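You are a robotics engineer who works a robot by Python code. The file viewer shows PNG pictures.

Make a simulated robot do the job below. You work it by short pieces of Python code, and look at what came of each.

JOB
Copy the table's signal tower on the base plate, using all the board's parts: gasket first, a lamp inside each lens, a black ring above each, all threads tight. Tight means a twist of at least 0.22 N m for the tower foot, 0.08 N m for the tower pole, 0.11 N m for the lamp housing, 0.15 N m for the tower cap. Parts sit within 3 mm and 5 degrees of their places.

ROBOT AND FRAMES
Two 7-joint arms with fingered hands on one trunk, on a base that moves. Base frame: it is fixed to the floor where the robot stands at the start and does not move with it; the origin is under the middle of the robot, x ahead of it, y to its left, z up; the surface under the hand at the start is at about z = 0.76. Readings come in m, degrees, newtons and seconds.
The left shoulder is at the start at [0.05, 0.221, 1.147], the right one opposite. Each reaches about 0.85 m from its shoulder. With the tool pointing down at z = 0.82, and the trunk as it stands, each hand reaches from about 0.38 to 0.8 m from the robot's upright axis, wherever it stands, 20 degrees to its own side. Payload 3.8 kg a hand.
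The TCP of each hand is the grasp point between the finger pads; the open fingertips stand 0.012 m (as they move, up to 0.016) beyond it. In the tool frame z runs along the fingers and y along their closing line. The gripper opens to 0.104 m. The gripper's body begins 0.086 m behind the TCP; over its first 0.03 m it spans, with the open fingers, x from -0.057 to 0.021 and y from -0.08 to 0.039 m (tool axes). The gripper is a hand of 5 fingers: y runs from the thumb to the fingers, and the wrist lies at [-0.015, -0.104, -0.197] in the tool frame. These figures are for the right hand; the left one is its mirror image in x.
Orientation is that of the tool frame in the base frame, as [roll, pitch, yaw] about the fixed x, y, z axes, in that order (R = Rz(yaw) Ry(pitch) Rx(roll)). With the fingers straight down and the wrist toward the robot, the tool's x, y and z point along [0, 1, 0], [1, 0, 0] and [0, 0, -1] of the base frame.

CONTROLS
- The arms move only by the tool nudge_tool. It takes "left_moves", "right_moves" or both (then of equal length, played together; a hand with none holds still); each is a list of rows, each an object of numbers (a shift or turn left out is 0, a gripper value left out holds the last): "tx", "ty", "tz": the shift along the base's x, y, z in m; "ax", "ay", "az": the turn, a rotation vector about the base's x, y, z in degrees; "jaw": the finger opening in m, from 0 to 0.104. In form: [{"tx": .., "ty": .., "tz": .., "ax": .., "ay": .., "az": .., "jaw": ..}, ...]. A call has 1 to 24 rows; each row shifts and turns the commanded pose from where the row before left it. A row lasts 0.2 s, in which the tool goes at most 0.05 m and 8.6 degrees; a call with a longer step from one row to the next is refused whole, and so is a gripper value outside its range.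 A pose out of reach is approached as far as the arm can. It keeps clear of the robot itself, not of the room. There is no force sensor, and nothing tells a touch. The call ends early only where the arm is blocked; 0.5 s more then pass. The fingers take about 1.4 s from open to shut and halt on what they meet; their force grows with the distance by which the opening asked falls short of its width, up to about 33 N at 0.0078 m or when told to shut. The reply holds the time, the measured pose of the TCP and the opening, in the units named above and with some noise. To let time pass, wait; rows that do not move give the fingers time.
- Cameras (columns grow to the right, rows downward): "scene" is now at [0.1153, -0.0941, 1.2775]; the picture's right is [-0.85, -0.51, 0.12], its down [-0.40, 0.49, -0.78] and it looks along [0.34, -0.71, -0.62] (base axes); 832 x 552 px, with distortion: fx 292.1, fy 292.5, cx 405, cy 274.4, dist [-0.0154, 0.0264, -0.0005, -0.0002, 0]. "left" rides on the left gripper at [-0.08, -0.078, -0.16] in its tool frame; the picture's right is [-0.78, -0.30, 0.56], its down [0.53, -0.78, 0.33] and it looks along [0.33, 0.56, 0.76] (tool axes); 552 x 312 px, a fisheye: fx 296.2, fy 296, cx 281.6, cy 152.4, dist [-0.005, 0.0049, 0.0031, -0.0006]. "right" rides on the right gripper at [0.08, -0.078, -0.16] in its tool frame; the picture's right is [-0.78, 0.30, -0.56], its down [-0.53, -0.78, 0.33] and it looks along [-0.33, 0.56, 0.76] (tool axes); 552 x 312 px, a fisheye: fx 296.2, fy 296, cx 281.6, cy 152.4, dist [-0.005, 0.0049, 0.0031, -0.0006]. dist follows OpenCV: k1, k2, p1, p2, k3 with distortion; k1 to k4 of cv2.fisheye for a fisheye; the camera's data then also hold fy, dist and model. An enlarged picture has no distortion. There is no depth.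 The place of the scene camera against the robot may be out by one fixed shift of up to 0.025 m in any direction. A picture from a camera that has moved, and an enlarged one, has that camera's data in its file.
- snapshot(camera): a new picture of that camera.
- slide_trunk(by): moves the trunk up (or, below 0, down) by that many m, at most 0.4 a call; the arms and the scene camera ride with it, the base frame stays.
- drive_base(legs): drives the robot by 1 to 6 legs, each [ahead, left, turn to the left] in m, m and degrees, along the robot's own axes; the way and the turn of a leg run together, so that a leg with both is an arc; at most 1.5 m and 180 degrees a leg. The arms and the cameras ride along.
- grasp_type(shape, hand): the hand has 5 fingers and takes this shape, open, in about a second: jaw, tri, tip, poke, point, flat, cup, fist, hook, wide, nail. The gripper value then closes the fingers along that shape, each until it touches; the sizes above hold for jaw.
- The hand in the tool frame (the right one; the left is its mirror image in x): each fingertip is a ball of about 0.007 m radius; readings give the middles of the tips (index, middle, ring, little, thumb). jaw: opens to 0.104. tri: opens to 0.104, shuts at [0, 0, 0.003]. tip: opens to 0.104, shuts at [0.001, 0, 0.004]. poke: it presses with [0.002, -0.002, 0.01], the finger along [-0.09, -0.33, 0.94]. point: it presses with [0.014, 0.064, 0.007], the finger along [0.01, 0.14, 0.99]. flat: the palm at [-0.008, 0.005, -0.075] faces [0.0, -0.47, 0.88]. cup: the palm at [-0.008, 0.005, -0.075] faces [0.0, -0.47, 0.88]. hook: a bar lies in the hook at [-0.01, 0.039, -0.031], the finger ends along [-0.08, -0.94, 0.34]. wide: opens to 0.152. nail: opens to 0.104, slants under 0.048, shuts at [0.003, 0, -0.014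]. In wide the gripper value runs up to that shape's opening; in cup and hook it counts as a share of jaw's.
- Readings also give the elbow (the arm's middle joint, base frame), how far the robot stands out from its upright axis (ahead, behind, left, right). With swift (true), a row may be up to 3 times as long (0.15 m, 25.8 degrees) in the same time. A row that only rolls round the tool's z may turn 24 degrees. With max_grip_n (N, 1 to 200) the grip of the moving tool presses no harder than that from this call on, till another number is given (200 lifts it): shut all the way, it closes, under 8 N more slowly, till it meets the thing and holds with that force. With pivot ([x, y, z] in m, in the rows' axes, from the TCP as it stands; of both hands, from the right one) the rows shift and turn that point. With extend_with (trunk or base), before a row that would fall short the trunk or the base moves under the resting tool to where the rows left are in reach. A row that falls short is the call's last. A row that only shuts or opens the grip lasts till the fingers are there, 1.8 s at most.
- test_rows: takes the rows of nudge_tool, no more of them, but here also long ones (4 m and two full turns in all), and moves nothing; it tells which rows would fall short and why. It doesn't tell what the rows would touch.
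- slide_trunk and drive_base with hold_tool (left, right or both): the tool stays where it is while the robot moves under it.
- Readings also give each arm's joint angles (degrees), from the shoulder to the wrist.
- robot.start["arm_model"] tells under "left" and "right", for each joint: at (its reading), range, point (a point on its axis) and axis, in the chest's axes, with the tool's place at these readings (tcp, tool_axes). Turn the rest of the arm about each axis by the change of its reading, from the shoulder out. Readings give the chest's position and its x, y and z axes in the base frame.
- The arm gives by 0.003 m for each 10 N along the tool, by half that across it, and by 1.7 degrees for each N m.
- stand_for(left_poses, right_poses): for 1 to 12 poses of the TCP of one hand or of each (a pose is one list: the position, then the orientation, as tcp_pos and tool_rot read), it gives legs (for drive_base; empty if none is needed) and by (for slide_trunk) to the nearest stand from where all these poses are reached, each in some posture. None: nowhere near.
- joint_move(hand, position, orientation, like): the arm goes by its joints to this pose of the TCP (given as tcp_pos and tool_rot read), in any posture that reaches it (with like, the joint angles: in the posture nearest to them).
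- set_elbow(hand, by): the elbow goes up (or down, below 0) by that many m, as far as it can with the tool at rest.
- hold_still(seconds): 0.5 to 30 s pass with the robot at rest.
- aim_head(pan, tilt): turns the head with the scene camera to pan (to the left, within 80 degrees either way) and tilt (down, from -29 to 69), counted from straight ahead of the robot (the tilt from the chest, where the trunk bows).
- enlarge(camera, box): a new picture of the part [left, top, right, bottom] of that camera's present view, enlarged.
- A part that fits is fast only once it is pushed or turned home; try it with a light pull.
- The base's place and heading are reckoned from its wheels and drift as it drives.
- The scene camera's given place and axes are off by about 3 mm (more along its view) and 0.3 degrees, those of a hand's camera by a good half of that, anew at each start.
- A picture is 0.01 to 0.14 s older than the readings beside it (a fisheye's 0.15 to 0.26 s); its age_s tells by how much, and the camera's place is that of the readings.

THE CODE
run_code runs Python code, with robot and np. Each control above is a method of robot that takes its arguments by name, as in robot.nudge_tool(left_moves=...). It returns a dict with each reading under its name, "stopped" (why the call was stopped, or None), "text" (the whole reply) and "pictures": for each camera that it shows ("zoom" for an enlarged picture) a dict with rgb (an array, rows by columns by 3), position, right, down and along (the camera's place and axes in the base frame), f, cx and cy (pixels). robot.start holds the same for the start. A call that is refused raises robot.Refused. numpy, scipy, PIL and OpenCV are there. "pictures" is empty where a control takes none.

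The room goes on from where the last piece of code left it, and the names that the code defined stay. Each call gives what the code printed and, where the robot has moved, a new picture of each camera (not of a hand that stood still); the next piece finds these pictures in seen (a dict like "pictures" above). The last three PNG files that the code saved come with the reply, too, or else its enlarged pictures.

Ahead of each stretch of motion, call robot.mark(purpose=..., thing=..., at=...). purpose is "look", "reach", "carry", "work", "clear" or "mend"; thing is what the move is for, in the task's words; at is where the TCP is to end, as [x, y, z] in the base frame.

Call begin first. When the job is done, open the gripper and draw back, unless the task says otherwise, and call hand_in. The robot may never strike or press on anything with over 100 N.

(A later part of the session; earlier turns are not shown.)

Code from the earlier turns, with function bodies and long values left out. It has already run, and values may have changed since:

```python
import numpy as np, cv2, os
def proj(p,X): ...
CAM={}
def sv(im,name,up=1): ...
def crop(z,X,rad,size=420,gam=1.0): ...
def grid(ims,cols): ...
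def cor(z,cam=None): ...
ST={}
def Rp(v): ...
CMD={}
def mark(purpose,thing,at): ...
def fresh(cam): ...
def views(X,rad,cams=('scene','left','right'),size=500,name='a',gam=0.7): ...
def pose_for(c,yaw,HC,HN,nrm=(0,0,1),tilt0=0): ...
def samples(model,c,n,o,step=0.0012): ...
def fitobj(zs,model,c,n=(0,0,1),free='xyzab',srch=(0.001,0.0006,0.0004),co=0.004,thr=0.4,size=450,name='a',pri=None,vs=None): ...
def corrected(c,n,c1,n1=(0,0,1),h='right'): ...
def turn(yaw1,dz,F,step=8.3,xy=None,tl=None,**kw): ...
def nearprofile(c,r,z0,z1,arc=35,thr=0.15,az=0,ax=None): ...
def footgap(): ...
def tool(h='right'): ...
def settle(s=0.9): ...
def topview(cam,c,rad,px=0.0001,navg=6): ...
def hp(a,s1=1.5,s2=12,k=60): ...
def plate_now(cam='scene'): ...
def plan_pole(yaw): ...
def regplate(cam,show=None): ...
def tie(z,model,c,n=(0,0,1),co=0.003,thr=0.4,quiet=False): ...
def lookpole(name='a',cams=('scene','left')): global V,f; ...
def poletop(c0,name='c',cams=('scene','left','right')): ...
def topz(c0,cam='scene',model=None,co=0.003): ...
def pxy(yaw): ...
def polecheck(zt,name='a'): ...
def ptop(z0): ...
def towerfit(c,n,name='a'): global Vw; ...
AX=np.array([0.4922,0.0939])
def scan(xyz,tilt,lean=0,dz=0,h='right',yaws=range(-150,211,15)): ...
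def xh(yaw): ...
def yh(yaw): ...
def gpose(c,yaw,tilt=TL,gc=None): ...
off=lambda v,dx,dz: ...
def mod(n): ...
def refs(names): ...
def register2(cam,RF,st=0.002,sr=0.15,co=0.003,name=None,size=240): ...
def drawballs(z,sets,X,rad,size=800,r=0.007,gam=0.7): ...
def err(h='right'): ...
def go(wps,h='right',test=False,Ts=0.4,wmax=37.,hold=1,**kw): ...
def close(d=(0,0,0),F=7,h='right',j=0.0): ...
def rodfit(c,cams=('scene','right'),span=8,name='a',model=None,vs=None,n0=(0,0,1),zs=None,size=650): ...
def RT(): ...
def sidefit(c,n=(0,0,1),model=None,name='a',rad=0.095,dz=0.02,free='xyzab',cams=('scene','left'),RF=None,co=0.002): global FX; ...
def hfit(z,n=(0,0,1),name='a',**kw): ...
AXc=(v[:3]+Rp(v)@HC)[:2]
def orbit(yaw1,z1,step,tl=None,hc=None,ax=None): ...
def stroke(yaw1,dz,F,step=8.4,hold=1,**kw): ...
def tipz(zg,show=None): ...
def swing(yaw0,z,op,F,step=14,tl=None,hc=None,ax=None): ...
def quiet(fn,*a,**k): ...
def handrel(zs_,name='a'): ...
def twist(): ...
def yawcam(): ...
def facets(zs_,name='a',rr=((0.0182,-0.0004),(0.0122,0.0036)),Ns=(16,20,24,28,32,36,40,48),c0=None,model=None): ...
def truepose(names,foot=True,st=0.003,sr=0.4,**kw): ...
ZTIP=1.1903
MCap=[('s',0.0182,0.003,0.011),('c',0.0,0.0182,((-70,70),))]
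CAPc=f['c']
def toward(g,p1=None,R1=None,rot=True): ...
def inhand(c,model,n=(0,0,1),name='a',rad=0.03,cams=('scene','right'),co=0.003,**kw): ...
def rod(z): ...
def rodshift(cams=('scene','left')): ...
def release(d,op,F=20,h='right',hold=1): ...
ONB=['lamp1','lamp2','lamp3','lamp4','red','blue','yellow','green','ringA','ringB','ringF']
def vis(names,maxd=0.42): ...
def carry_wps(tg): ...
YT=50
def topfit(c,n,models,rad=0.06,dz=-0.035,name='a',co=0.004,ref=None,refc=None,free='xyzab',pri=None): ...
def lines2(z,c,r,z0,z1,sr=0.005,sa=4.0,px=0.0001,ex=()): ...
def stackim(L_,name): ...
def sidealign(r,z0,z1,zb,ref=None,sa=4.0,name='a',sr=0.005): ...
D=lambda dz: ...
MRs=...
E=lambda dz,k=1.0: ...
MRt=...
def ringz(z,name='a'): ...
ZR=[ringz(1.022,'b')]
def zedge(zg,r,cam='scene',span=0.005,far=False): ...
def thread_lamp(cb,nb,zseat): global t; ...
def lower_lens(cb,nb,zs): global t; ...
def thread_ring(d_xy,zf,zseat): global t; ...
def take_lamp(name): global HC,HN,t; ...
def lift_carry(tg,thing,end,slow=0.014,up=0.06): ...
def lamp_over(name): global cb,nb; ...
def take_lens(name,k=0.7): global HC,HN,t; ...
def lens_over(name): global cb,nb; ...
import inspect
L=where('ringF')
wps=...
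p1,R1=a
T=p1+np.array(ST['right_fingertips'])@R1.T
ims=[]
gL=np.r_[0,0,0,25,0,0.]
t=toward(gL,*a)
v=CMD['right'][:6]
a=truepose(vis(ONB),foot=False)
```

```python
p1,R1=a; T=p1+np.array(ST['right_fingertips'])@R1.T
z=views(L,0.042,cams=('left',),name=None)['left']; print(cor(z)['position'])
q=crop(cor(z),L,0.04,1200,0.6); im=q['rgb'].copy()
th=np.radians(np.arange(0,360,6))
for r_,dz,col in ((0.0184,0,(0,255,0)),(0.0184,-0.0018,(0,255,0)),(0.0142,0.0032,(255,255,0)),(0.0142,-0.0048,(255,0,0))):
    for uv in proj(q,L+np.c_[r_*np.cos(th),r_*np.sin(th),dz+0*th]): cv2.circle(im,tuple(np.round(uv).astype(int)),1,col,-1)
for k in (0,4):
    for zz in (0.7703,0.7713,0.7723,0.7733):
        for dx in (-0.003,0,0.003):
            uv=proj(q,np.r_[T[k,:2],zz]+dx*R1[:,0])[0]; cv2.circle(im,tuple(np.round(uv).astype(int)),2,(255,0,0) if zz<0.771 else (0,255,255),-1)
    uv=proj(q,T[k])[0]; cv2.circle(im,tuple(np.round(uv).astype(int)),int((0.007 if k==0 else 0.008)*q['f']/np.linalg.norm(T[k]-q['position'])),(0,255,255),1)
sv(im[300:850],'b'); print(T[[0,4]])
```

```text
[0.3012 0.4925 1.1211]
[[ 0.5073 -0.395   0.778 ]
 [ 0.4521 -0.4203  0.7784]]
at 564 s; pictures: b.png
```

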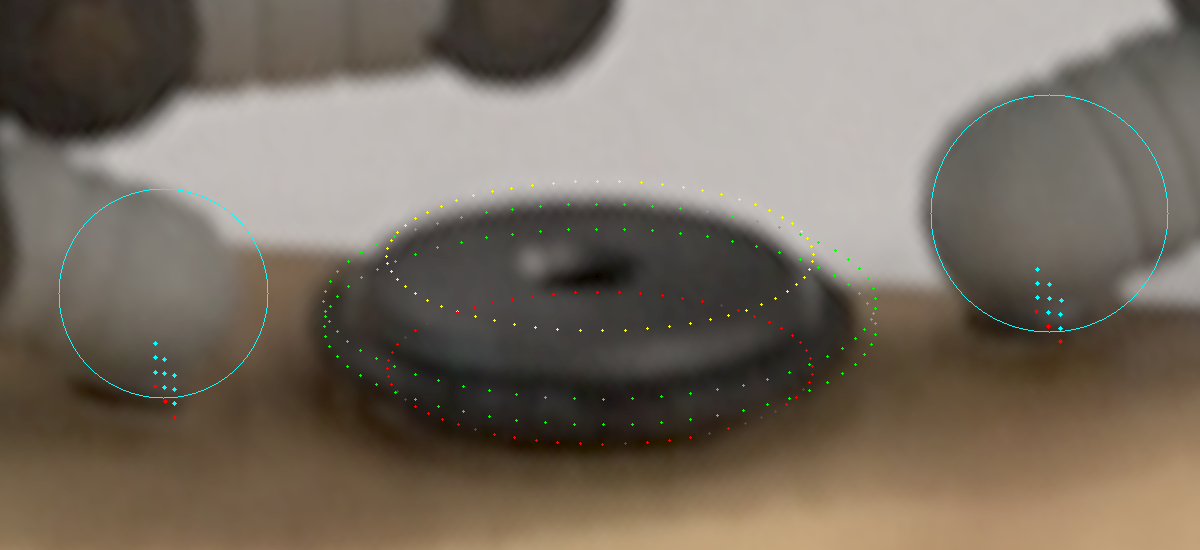

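```python
close((0.0004,0.0002,-0.0016),F=5)
f,HC,HN=inhand(L,mod('ringF'),rad=0.04,name='c'); _=views(L+[0,0,0.003],0.036,size=650,name='b',cams=('scene','left','right'))
```

```text
right t 565.3 pos [ 0.4813 -0.408   0.7651] par [24.92  0.05 -0.02] err mm [-3.  -3.6 -3.6] deg [ 0.11  0.04 -0.1 ] gap 0.0297 q [ 74  83 -95  95  99 -26 -23] stopped: None
[[ 0.0014  0.0206 -0.0142]
 [-0.0093 -0.0043 -0.0521]
 [ 0.0021 -0.0235 -0.0147]] [0.7793 0.8172 0.7798]
fit [ 0.4791 -0.4068  0.776 ] lean deg [0.26 0.49] scene n37 r0.03 d[-0.1  0.  -0. ] | right n37 r0.02 d[ 0.8 -0.   0.5]
in hand [  1.71  -0.77 -11.46] [ 0.0068  0.0081 -0.9999]
at 565 s; pictures: scene, right, c.png, b.png
```

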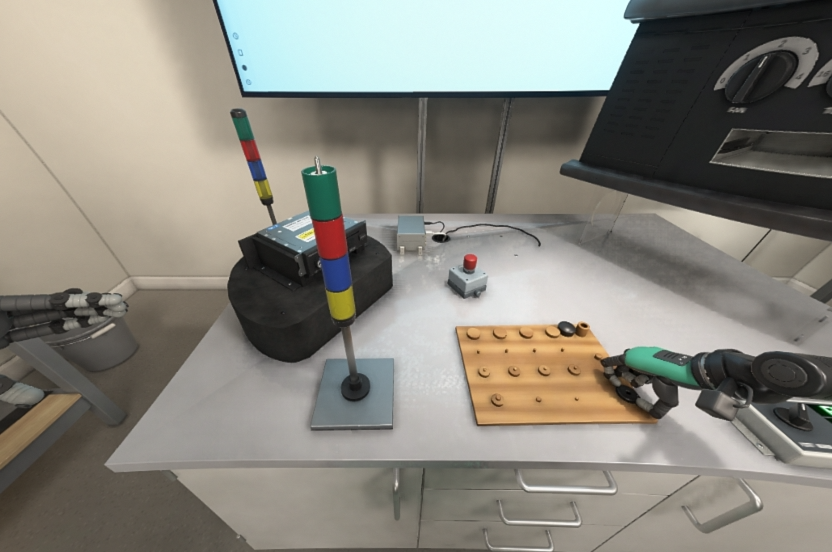

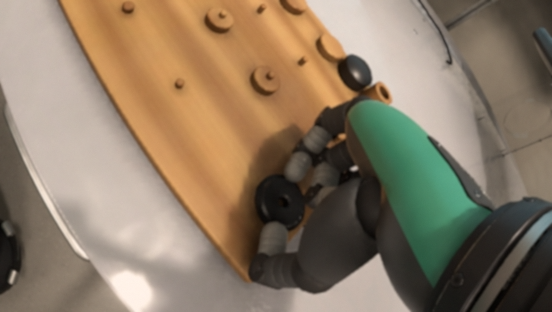

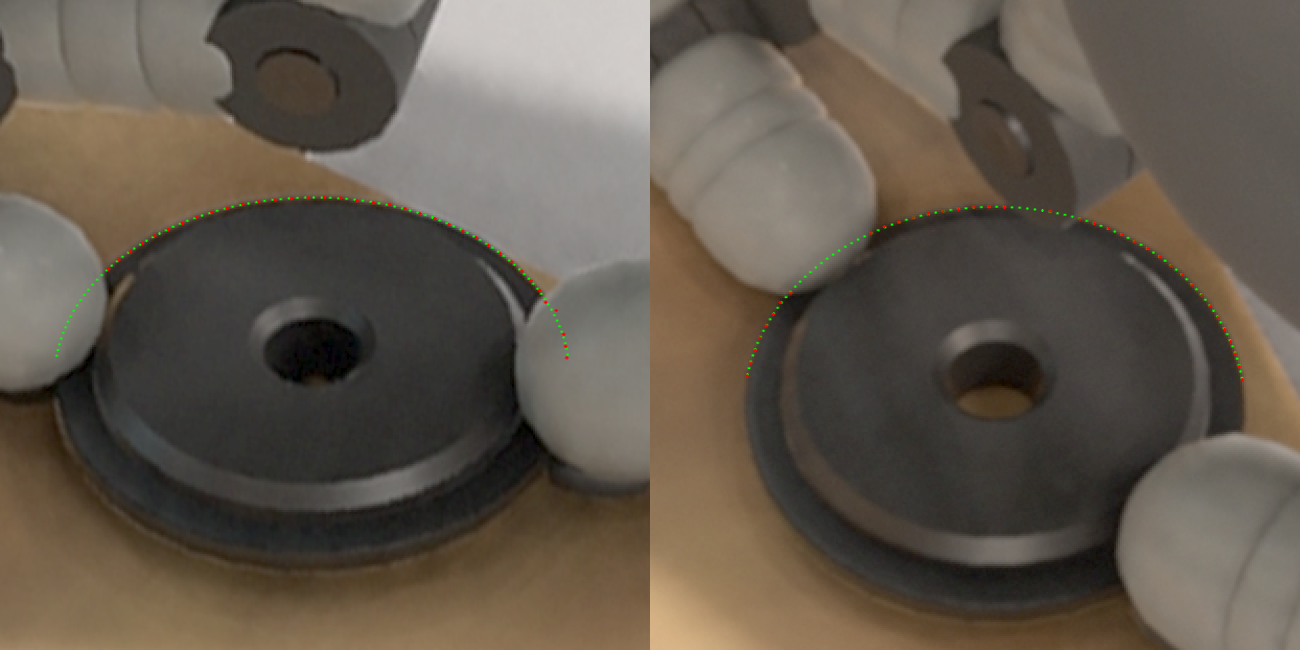

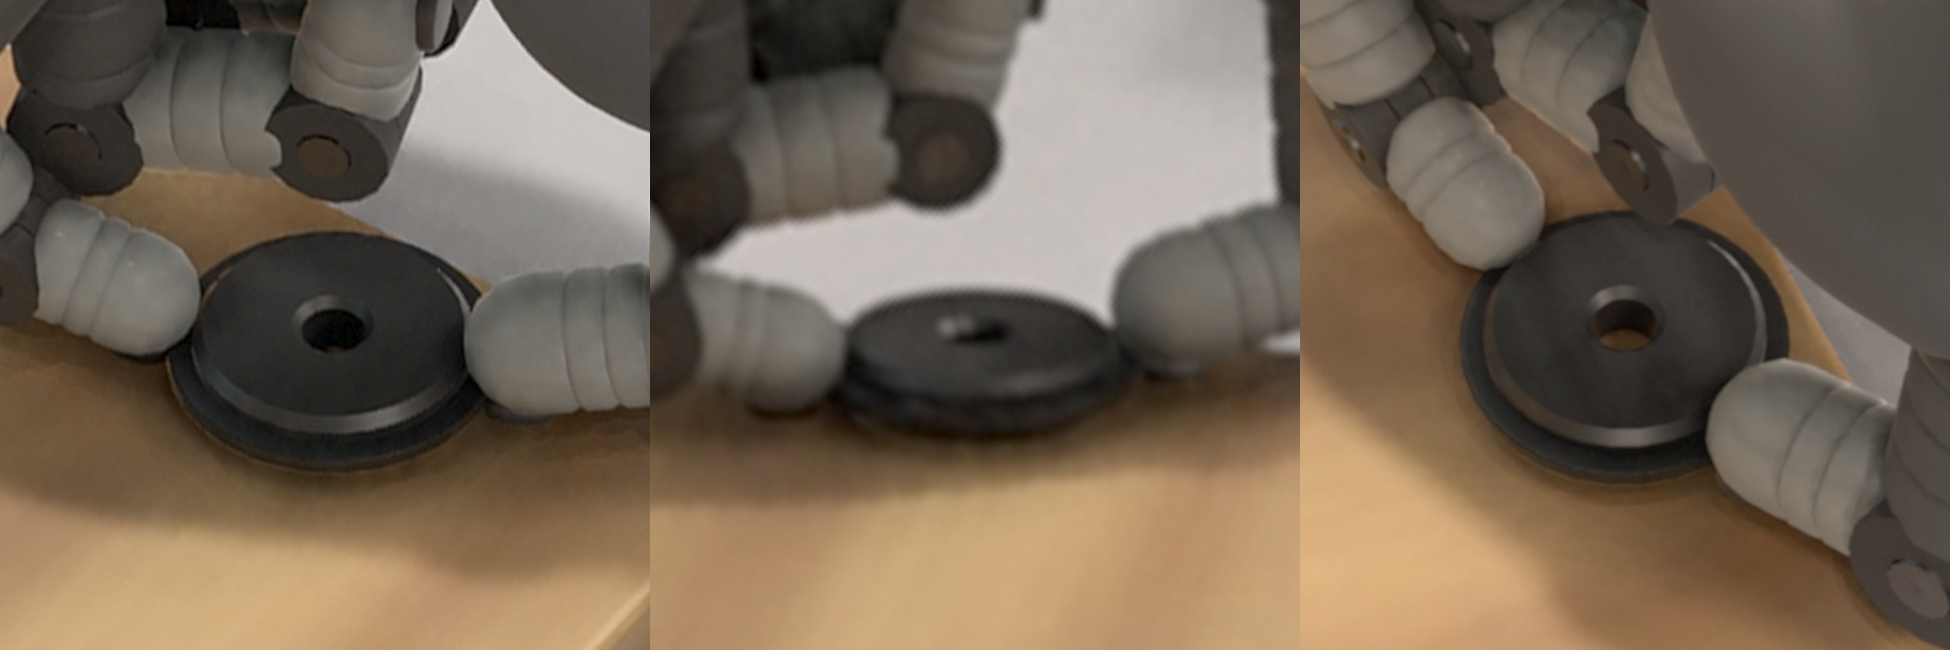

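```python
mark('carry','black ring',[*AX,1.17]); t=CMD['right'][:6].copy(); go([(D(0.015),0.15,None)],hold=2)
p,R=tool(); f,HC,HN=inhand(p+R@HC,mod('ringF'),rad=0.04,name=None); _=views(p+R@HC+[0,0,0.0],0.036,size=650,name='b',cams=('scene','left','right'))
```

```text
right t 566.8 pos [ 0.4828 -0.4073  0.7793] par [24.92  0.12 -0.02] err mm [-1.5 -2.9 -4.4] deg [ 0.17  0.07 -0.09] gap 0.0287 q [ 75  84 -94  97  99 -28 -22] stopped: None
fit [ 0.479  -0.4056  0.7905] lean deg [-2.32 -0.46] scene n35 r0.03 d[-0.1 -0.  -0.1] | right n38 r0.03 d[1.2 0.1 0.7]
in hand [  2.76  -1.46 -11.89] [ 0.0117 -0.0397 -0.9991]
at 567 s; pictures: scene, right, b.png
```

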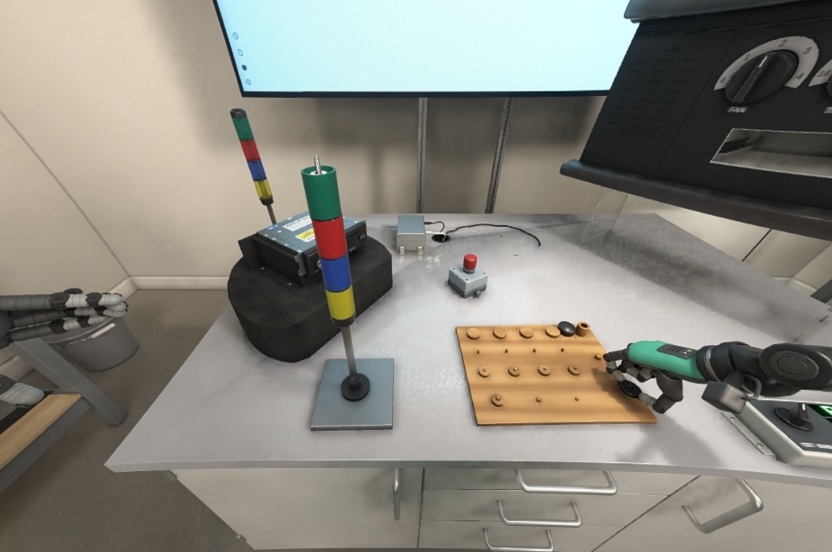

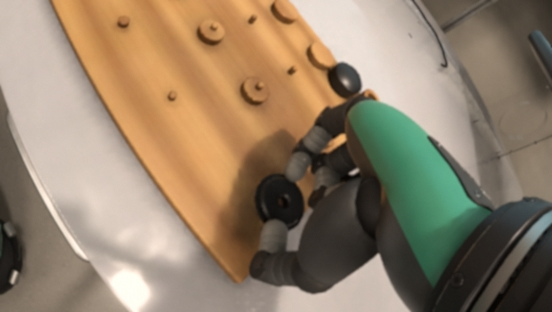

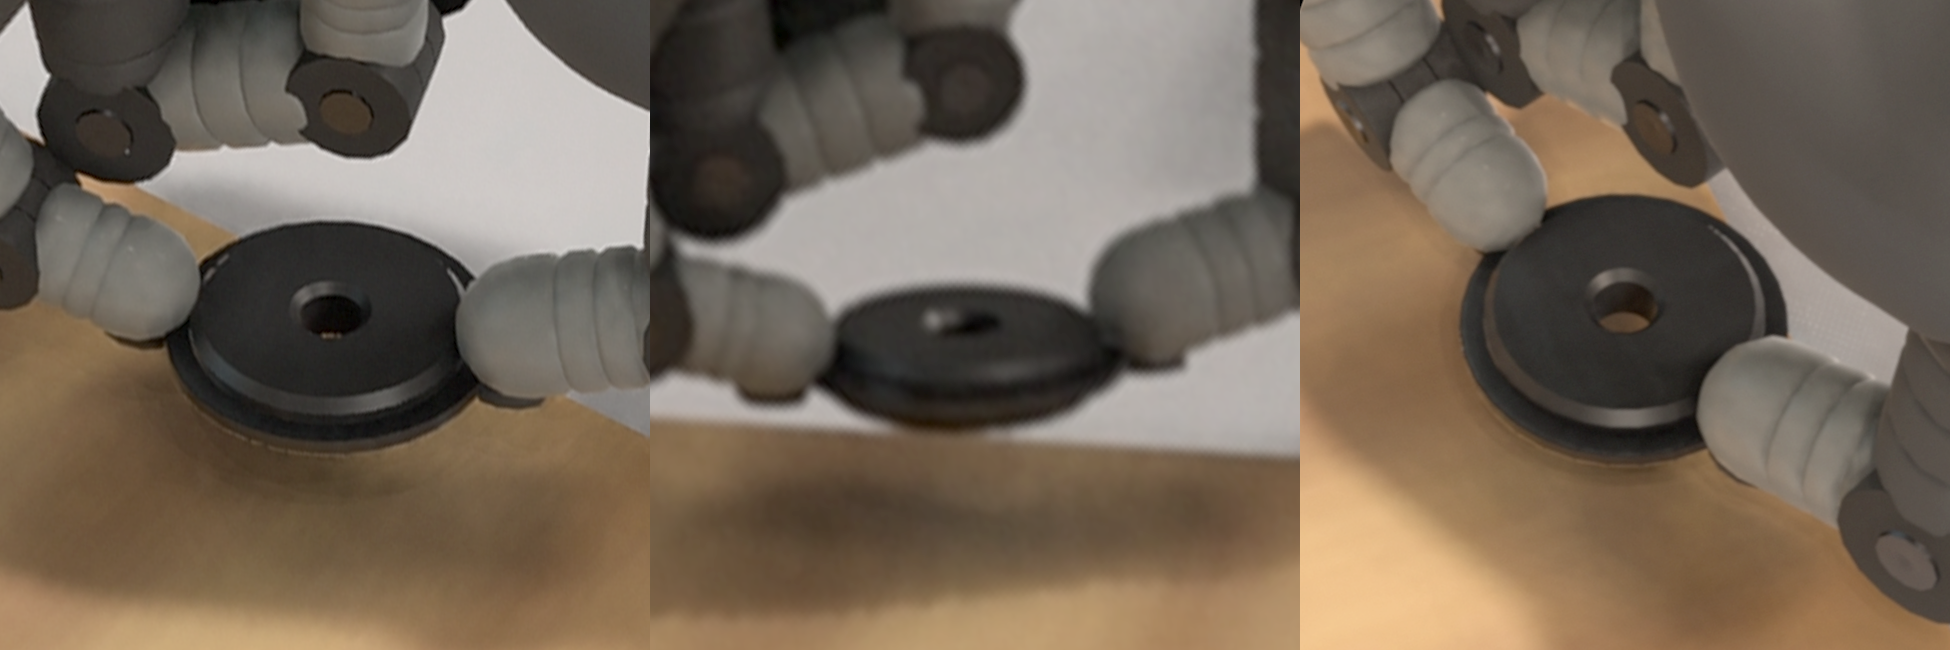

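```python
HC=np.array([0.0023,-0.0012,-0.0115]); HN=np.array([0.008,-0.025,-1.0]); HN/=np.linalg.norm(HN)
tg=pose_for(rod(ZTIP+0.016),YT,HC,HN,tilt0=0); print(tg)
v=CMD['right'][:6].copy(); tg2=tg-np.r_[-0.002,-0.0018,-0.0042,0,0,0]
w1=np.r_[v[0]+0.003,v[1]+0.04,v[2]+0.05,v[3]+0.12*(tg2[3]-v[3]),tg2[4:]]; w2=np.r_[tg2[0],tg2[1]-0.09,tg2[2]+0.012,tg2[3]-0.12*(tg2[3]-v[3]),tg2[4:]]
wps=[(w1,0.7,None),(w2,0.95,None),(tg2+[0,0,0.008,0,0,0],0.6,None),(tg2,0.15,None)]
go(wps,test=True,Ts=0.45)
```

```text
[ 0.4954  0.0932  1.1948 50.      0.4582  1.4321]
24 rows: every row is in reach
right fingertips at the last pose, as now bent (base frame): [[0.384, -0.586, 1.207], [0.384, -0.612, 1.251], [0.397, -0.622, 1.258], [0.406, -0.627, 1.263], [0.364, -0.625, 1.209]]
at 567 s; pictures: scene
```

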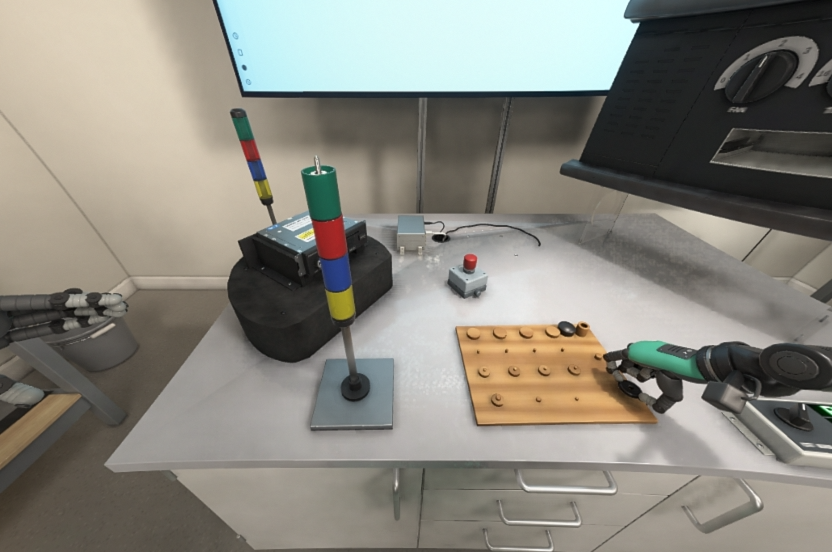

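```python
go(wps,hold=2,Ts=0.45); ONB.remove('ringF')
p,R=tool(); c=p+R@HC; f=topfit(c,(0,0,1),MRs,rad=0.045,dz=-0.02,ref=[('s',0.003,-0.012,-0.004)]); print(f['c']-rod(f['c'][2]),f['c'],f['n']); _=views([*AX,1.195],0.04,size=700,name='b',cams=('scene','left'))
```

```text
right t 572.5 pos [0.4946 0.0923 1.1947] par [49.82  0.41  1.39] err mm [-2.8 -2.7 -4.2] deg [ 0.   -0.07 -0.18] gap 0.0286 q [118  15 -74  80  95 -80  20] stopped: None
scene ref aside 0.12; left ref aside 0.45; fit [0.4937 0.093  1.2048] lean deg [ 2.59 -1.03] scene n149 r0.07 d[-0. -0. -0.] | left n85 r0.14 d[0. 0. 0.]
[ 0.0006 -0.0009  0.    ] [0.4937 0.093  1.2048] [ 0.0451 -0.0179  0.9988]
at 573 s; pictures: scene, right, a.png, b.png
```

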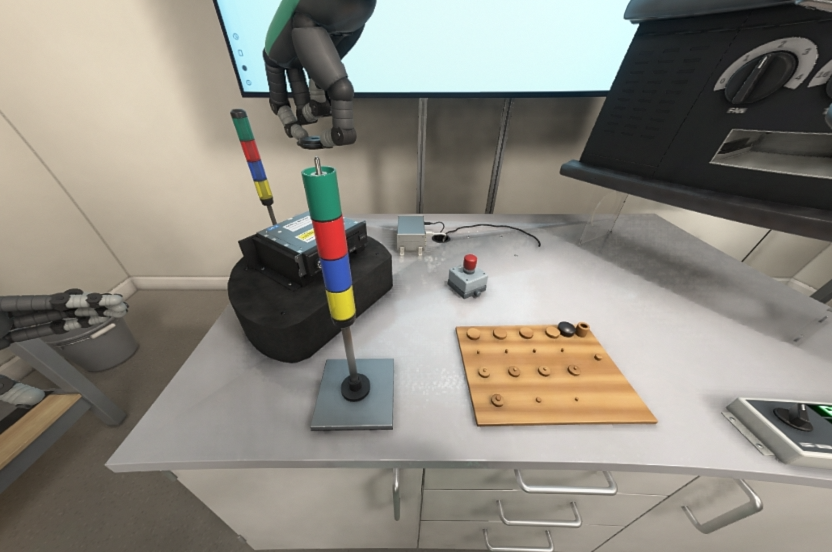

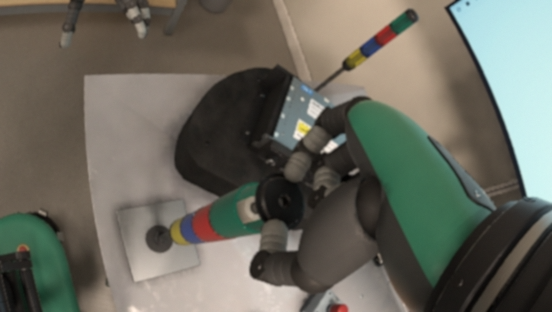

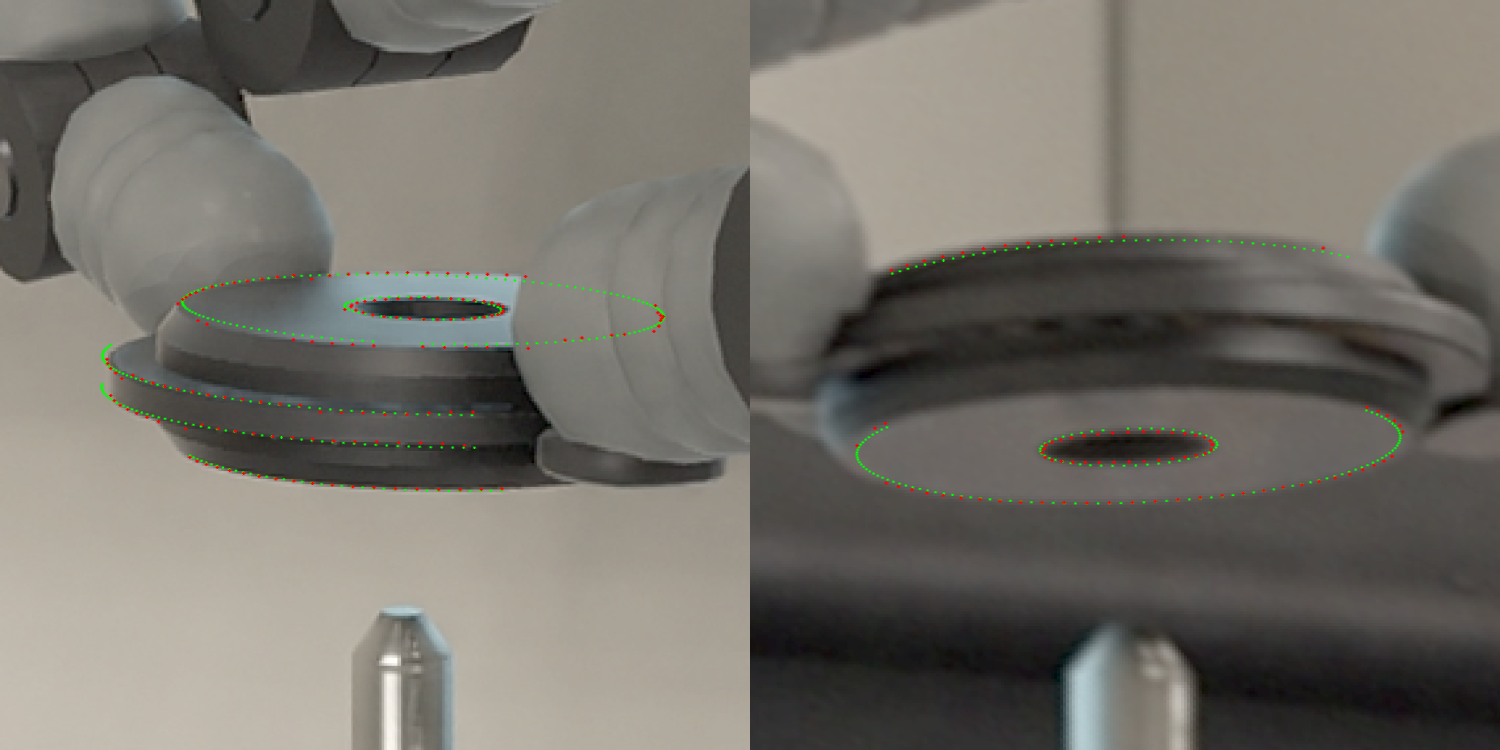

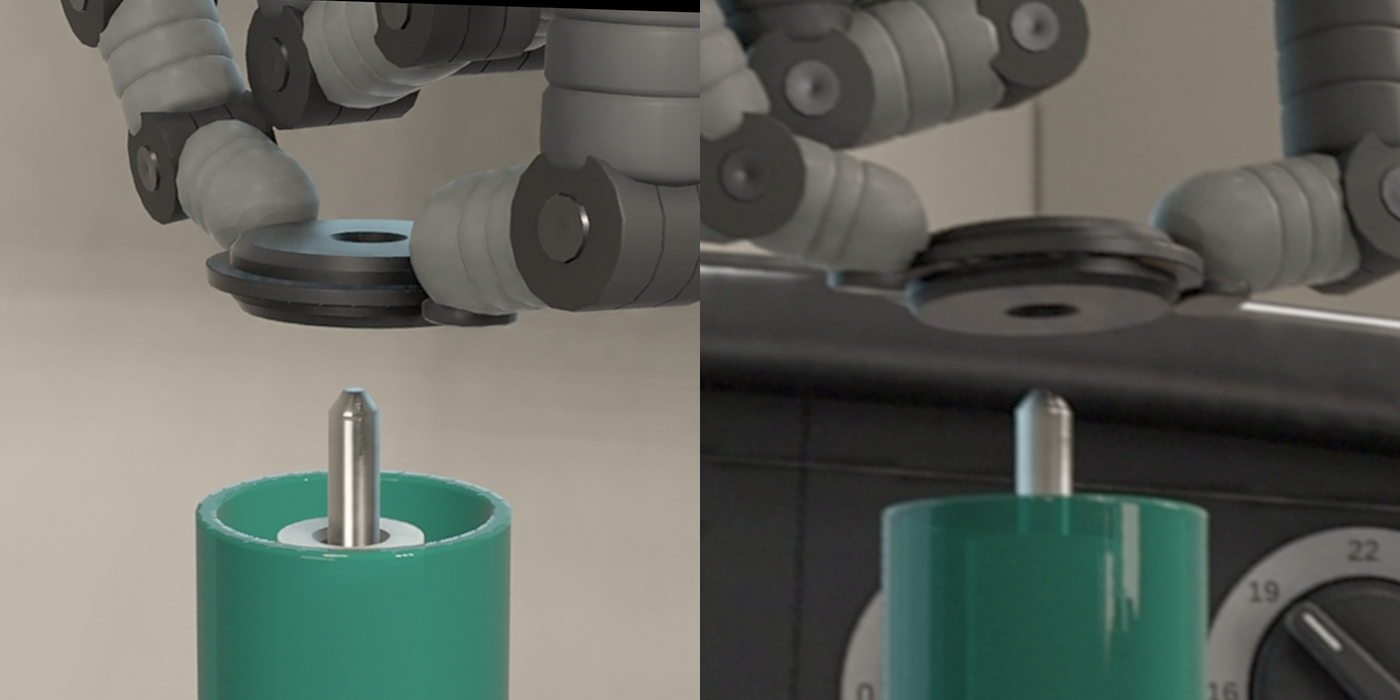

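```python
zf=f['c'][2]; t=corrected(f['c'],f['n']*[.7,.7,1],f['c']-0.8*(f['c']-rod(zf))); g0=-(zf-0.005-ZTIP); d=ZR[-1]+0.0519+0.0042-zf
go([(E(g0+0.003),0.06,None),(E(d),0.08,None)],hold=2)
_=views([*AX,ZR[-1]+0.0519],0.035,size=700,name='b',cams=('scene','left')); rodshift()
```

```text
right t 575.0 pos [0.4949 0.0926 1.1729] par [49.86 -1.54  0.92] err mm [-2.3 -3.  -3.8] deg [-0.18 -0.05 -0.13] gap 0.0286 q [116  16 -76  84  92 -78  21] stopped: None
rod top aside mm {'scene': -2.51, 'left': 3.89}
at 575 s; pictures: scene, right, b.png
```

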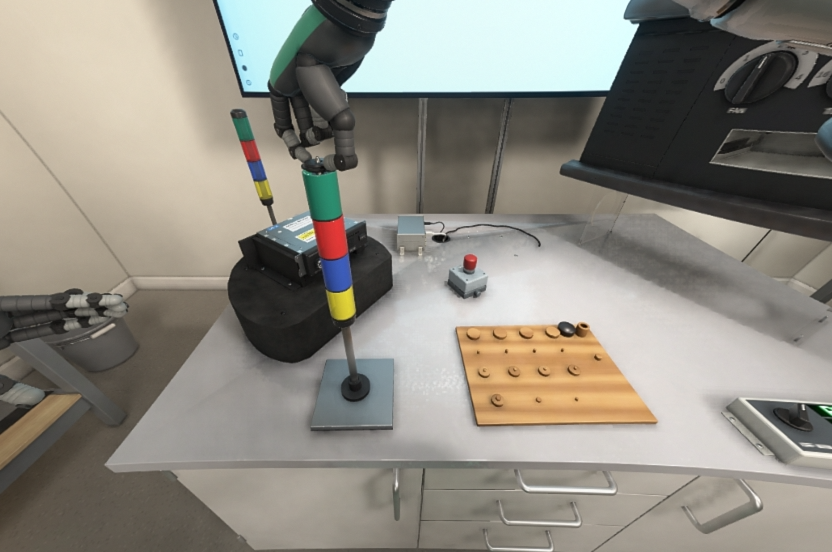

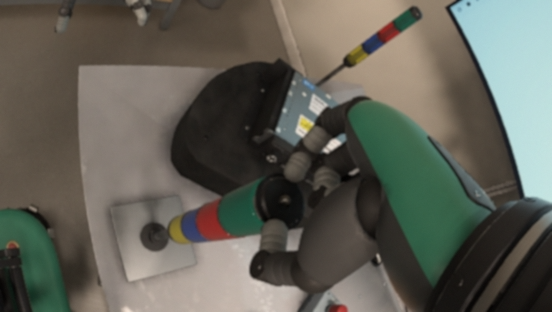

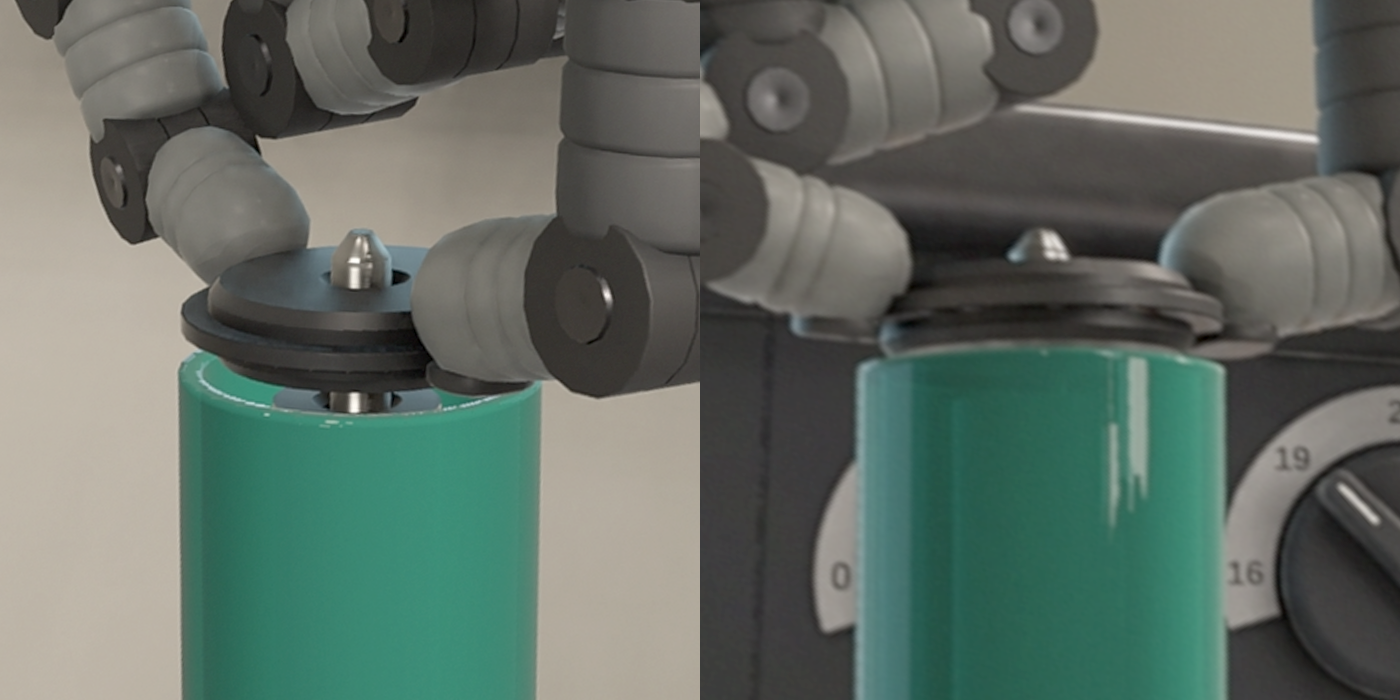

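```python
release((0,0,-0.0015),0.046,F=8,hold=2)
z4=ringz(ZR[-1]+0.0519); print(z4); _=views([*AX,ZR[-1]+0.045],0.04,size=700,name='b',cams=('scene','left'))
```

```text
right t 577.2 pos [0.4944 0.0924 1.1705] par [49.75 -1.42  0.86] err mm [-2.8 -3.2 -4.7] deg [-0.05  0.   -0.24] gap 0.0451 q [116  16 -76  84  92 -78  22] stopped: None
reg scene [-0.06  0.15  0.04] [-0.01 -0.   -0.  ] [(90, 0.09), (66, 0.05)]
reg left [-0.16 -0.85  0.04] [-0.01  0.02 -0.01] [(113, 0.12), (72, 0.08)]
fit [0.4923 0.0936 1.1778] lean deg [ 0.16 -0.14] scene n151 r0.06 d[ 0. -0. -0.] | left n101 r0.08 d[-0.  0.  0.]
1.177846978126056
at 577 s; pictures: scene, right, a.png, b.png
```

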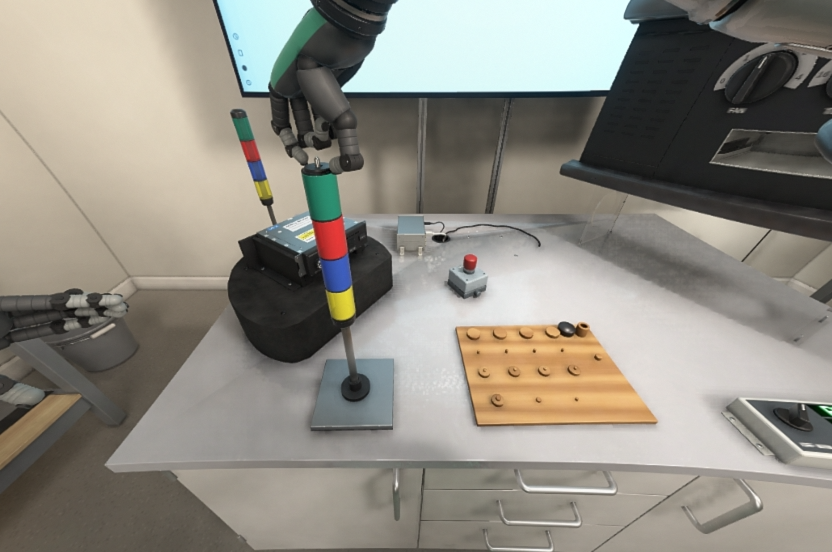

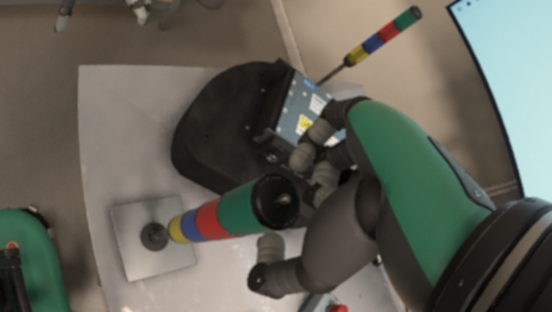

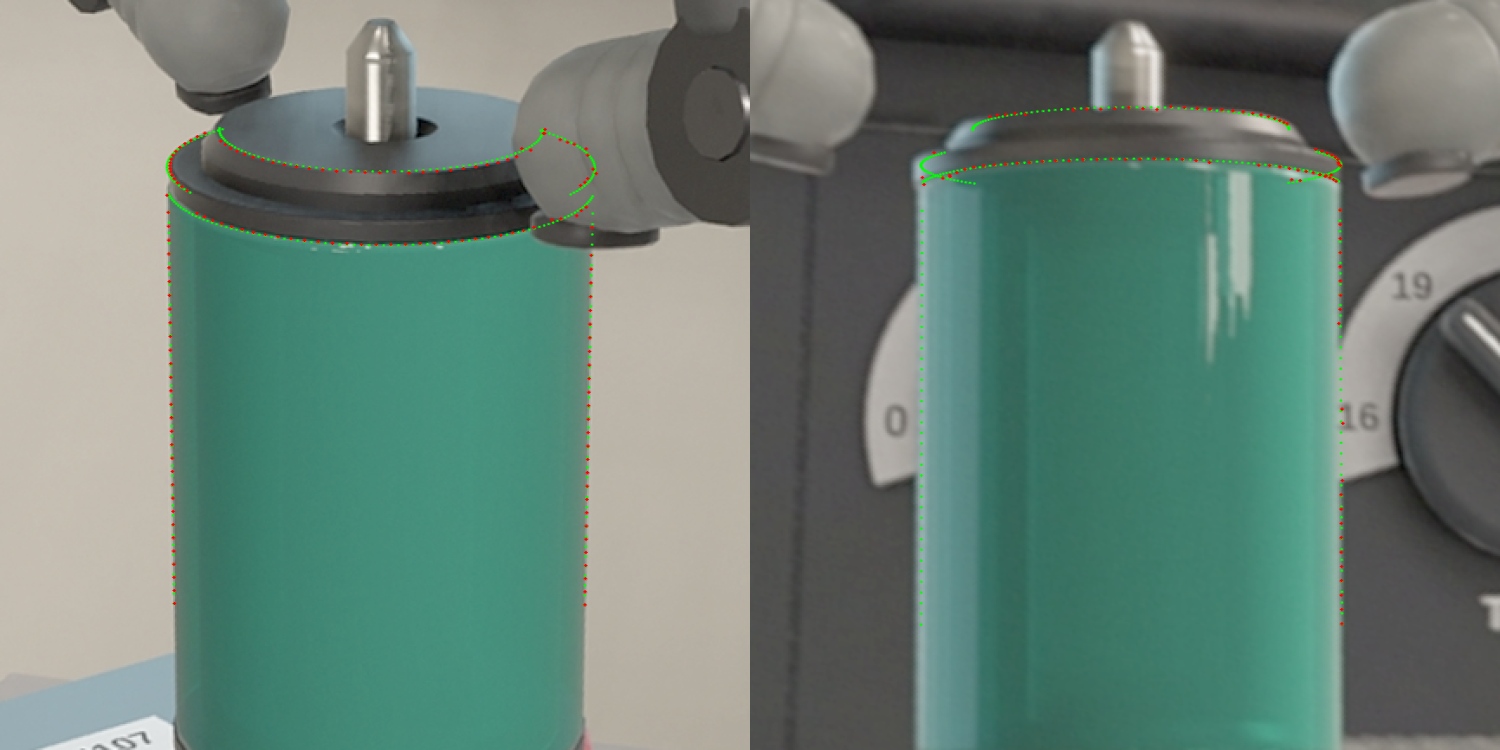

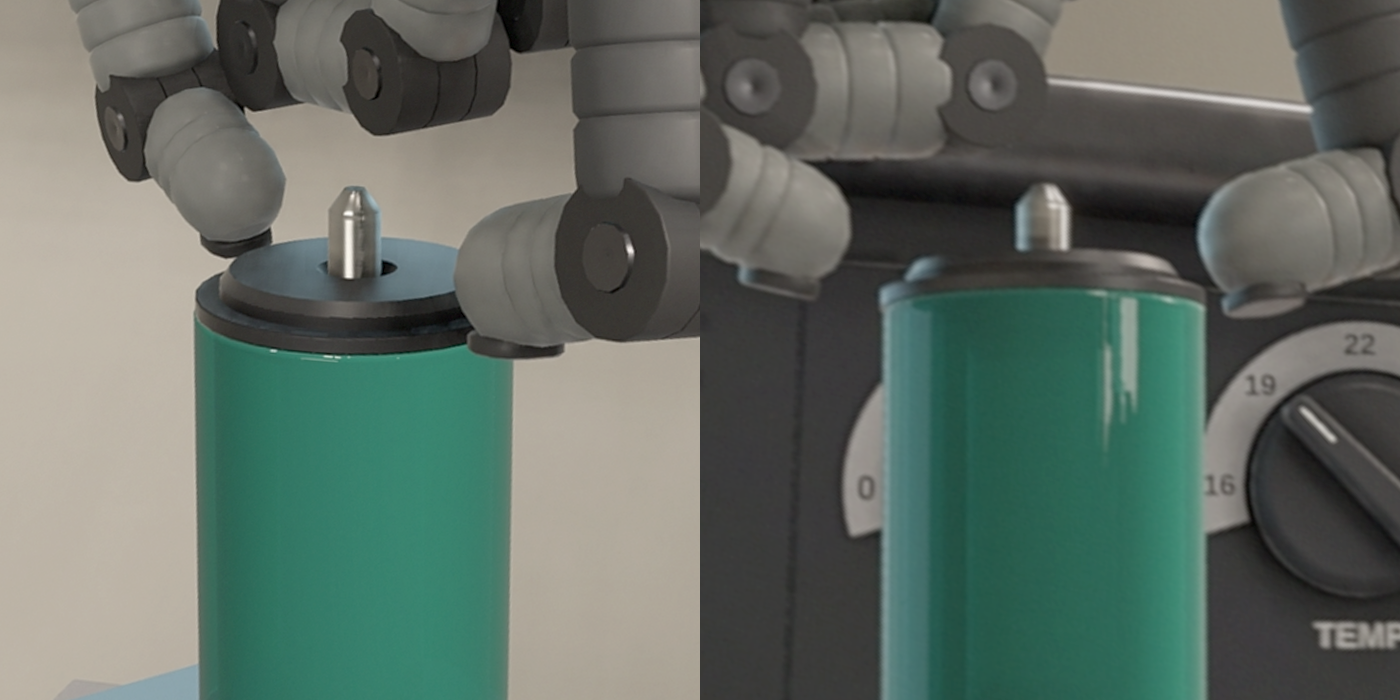

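```python
ZR.append(z4)
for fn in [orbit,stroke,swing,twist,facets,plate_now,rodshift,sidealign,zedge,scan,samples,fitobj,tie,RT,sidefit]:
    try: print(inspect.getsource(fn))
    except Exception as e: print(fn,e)
print(MCap,CAPc,MRs,MRt,AXc)
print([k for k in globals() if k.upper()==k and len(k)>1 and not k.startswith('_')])
```

```text
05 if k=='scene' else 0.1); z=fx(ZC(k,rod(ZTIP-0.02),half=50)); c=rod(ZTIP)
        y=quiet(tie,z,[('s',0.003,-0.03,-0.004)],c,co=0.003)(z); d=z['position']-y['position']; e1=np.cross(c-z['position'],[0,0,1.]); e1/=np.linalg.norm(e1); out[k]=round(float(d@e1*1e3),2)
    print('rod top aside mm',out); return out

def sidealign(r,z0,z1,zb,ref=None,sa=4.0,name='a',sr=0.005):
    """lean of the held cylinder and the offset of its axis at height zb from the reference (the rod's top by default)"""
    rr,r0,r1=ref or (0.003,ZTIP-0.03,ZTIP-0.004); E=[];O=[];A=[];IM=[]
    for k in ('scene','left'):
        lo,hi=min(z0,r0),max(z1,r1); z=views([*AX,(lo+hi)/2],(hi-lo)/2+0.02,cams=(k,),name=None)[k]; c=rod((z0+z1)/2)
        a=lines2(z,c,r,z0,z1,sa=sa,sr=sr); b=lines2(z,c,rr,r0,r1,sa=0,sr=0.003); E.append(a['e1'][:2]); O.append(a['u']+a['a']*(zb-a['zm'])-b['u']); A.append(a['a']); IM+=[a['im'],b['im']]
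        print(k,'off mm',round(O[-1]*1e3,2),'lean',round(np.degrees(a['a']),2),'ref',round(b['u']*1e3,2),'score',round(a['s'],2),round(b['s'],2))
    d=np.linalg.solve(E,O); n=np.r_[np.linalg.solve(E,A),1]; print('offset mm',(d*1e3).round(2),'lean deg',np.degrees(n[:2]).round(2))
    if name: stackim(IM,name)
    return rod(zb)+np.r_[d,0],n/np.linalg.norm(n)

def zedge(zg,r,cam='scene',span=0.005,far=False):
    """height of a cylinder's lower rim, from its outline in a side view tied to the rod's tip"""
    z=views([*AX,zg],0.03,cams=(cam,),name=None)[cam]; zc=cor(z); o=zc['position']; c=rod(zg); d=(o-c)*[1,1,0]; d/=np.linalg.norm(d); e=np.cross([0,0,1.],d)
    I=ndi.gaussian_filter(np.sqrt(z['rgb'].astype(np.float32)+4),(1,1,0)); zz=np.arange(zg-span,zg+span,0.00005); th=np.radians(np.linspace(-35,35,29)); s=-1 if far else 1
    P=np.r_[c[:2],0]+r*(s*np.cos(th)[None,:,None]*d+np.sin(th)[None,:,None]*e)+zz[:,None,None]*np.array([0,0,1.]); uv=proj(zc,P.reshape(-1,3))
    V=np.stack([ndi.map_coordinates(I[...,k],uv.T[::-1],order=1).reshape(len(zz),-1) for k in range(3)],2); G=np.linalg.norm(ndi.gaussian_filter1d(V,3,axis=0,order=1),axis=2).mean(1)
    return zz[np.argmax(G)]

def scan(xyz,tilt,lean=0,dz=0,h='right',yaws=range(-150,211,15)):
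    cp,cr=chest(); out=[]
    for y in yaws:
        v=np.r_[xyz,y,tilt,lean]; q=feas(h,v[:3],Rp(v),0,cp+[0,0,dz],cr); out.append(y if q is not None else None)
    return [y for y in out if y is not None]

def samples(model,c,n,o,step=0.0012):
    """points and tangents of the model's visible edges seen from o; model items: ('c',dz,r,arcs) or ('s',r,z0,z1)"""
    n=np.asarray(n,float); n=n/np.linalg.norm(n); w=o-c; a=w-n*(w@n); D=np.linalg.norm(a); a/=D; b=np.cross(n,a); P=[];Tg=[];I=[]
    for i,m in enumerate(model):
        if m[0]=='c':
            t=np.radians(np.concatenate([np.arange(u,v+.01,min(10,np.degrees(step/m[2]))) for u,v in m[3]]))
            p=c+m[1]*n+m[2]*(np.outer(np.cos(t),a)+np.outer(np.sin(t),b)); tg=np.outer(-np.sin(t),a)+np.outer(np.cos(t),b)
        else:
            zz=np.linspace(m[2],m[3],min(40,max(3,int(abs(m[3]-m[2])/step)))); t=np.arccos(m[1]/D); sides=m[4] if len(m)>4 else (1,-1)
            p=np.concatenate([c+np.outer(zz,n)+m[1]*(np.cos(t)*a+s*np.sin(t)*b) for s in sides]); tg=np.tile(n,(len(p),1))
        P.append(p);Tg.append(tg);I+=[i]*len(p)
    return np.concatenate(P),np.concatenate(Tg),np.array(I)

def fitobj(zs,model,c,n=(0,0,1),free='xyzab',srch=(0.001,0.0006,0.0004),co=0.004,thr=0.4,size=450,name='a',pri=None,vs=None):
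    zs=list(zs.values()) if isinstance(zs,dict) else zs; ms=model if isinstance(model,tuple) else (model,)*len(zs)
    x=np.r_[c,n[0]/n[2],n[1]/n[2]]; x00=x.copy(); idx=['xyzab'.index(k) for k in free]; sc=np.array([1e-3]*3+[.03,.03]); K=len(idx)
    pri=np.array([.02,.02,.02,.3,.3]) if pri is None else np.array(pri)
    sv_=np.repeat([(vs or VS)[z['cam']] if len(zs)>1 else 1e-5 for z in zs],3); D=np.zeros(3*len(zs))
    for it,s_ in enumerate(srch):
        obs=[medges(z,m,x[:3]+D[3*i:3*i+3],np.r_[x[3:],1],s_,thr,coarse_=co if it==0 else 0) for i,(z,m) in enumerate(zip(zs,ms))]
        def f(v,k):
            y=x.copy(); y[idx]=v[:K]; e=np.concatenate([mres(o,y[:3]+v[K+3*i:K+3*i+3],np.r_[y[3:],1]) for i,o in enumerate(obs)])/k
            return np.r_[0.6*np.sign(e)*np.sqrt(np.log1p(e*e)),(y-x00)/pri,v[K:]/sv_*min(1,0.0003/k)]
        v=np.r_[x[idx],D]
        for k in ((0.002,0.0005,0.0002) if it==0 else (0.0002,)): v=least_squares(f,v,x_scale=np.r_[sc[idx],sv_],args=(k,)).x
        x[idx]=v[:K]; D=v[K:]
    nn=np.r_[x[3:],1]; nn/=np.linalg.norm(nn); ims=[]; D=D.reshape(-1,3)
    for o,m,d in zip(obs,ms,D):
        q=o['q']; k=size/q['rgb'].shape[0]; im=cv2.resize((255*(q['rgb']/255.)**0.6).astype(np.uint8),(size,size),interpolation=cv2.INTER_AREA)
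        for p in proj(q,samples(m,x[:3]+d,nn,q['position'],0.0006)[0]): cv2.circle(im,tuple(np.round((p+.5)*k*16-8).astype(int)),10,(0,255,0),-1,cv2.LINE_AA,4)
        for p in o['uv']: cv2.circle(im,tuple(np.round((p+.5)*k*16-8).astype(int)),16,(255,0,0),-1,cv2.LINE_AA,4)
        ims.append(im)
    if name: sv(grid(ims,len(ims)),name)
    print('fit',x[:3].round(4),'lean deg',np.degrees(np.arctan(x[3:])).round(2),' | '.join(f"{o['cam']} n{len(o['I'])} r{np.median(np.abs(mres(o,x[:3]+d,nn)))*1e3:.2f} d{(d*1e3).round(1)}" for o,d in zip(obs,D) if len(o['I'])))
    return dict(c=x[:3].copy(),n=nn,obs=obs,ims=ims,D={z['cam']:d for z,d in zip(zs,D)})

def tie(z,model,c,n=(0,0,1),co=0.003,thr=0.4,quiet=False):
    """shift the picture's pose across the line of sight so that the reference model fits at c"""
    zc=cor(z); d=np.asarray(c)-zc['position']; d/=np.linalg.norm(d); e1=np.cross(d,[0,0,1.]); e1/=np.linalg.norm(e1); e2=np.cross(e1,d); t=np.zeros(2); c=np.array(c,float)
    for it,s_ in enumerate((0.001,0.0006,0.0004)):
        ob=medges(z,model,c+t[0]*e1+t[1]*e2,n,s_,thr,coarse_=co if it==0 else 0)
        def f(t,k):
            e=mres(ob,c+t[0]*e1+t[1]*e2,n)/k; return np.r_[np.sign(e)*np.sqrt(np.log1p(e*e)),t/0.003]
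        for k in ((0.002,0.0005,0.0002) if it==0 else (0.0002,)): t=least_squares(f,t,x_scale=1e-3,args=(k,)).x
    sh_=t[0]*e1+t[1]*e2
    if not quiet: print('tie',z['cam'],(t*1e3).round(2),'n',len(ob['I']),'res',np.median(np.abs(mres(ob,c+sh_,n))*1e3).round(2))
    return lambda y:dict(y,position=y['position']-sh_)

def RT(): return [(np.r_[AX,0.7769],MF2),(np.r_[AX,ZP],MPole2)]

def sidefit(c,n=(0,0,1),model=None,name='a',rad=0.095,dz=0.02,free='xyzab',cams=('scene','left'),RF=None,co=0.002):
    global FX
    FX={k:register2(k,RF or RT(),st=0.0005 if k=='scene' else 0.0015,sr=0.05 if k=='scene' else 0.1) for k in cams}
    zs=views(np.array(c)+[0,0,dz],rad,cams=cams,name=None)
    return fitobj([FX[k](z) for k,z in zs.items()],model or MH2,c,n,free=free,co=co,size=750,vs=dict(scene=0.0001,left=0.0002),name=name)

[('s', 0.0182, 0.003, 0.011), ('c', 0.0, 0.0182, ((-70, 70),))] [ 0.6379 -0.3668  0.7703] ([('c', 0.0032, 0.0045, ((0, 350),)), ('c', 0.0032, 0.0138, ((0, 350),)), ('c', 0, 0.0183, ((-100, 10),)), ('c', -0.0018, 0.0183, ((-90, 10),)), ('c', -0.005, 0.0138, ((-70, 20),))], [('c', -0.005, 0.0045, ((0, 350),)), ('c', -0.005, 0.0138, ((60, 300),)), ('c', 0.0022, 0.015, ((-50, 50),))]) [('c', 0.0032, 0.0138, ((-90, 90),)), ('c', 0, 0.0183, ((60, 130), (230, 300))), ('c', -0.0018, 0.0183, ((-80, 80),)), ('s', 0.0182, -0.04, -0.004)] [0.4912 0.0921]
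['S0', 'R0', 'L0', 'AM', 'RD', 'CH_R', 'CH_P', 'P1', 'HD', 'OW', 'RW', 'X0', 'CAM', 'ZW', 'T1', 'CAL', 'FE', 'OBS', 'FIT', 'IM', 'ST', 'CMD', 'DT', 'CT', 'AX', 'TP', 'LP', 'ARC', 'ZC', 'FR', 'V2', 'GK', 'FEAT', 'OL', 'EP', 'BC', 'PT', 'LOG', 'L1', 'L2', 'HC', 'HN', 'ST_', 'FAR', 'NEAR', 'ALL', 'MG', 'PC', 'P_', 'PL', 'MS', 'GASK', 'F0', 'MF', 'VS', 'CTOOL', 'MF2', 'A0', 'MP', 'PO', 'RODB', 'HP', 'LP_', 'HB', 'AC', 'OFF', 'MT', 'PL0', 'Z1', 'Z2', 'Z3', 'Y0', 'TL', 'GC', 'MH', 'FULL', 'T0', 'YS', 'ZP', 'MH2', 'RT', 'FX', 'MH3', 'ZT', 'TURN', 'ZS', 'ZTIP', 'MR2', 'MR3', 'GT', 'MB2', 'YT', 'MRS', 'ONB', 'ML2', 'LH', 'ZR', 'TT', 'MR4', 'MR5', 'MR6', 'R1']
at 577 s; pictures: none, as the robot has not moved
```

```python
c=fresh('scene'); print(c['position'], CAM['scene']['position'])
r=robot.enlarge(camera='scene',box=[215,100,270,155]); im1=r['pictures']['zoom']['rgb']
zs=views(CAPc+[0,0,0.008],0.035,cams=('scene','left'),name=None)
sv(grid([cv2.resize(im1,(700,700))]+[crop(cor(z),CAPc+[0,0,0.008],0.035,700,0.7)['rgb'] for z in zs.values()],3),'b')
```

```text
[0.1727 0.0019 1.2831] [0.1727 0.0019 1.2831]
at 577 s; pictures: none, as the robot has not moved
```

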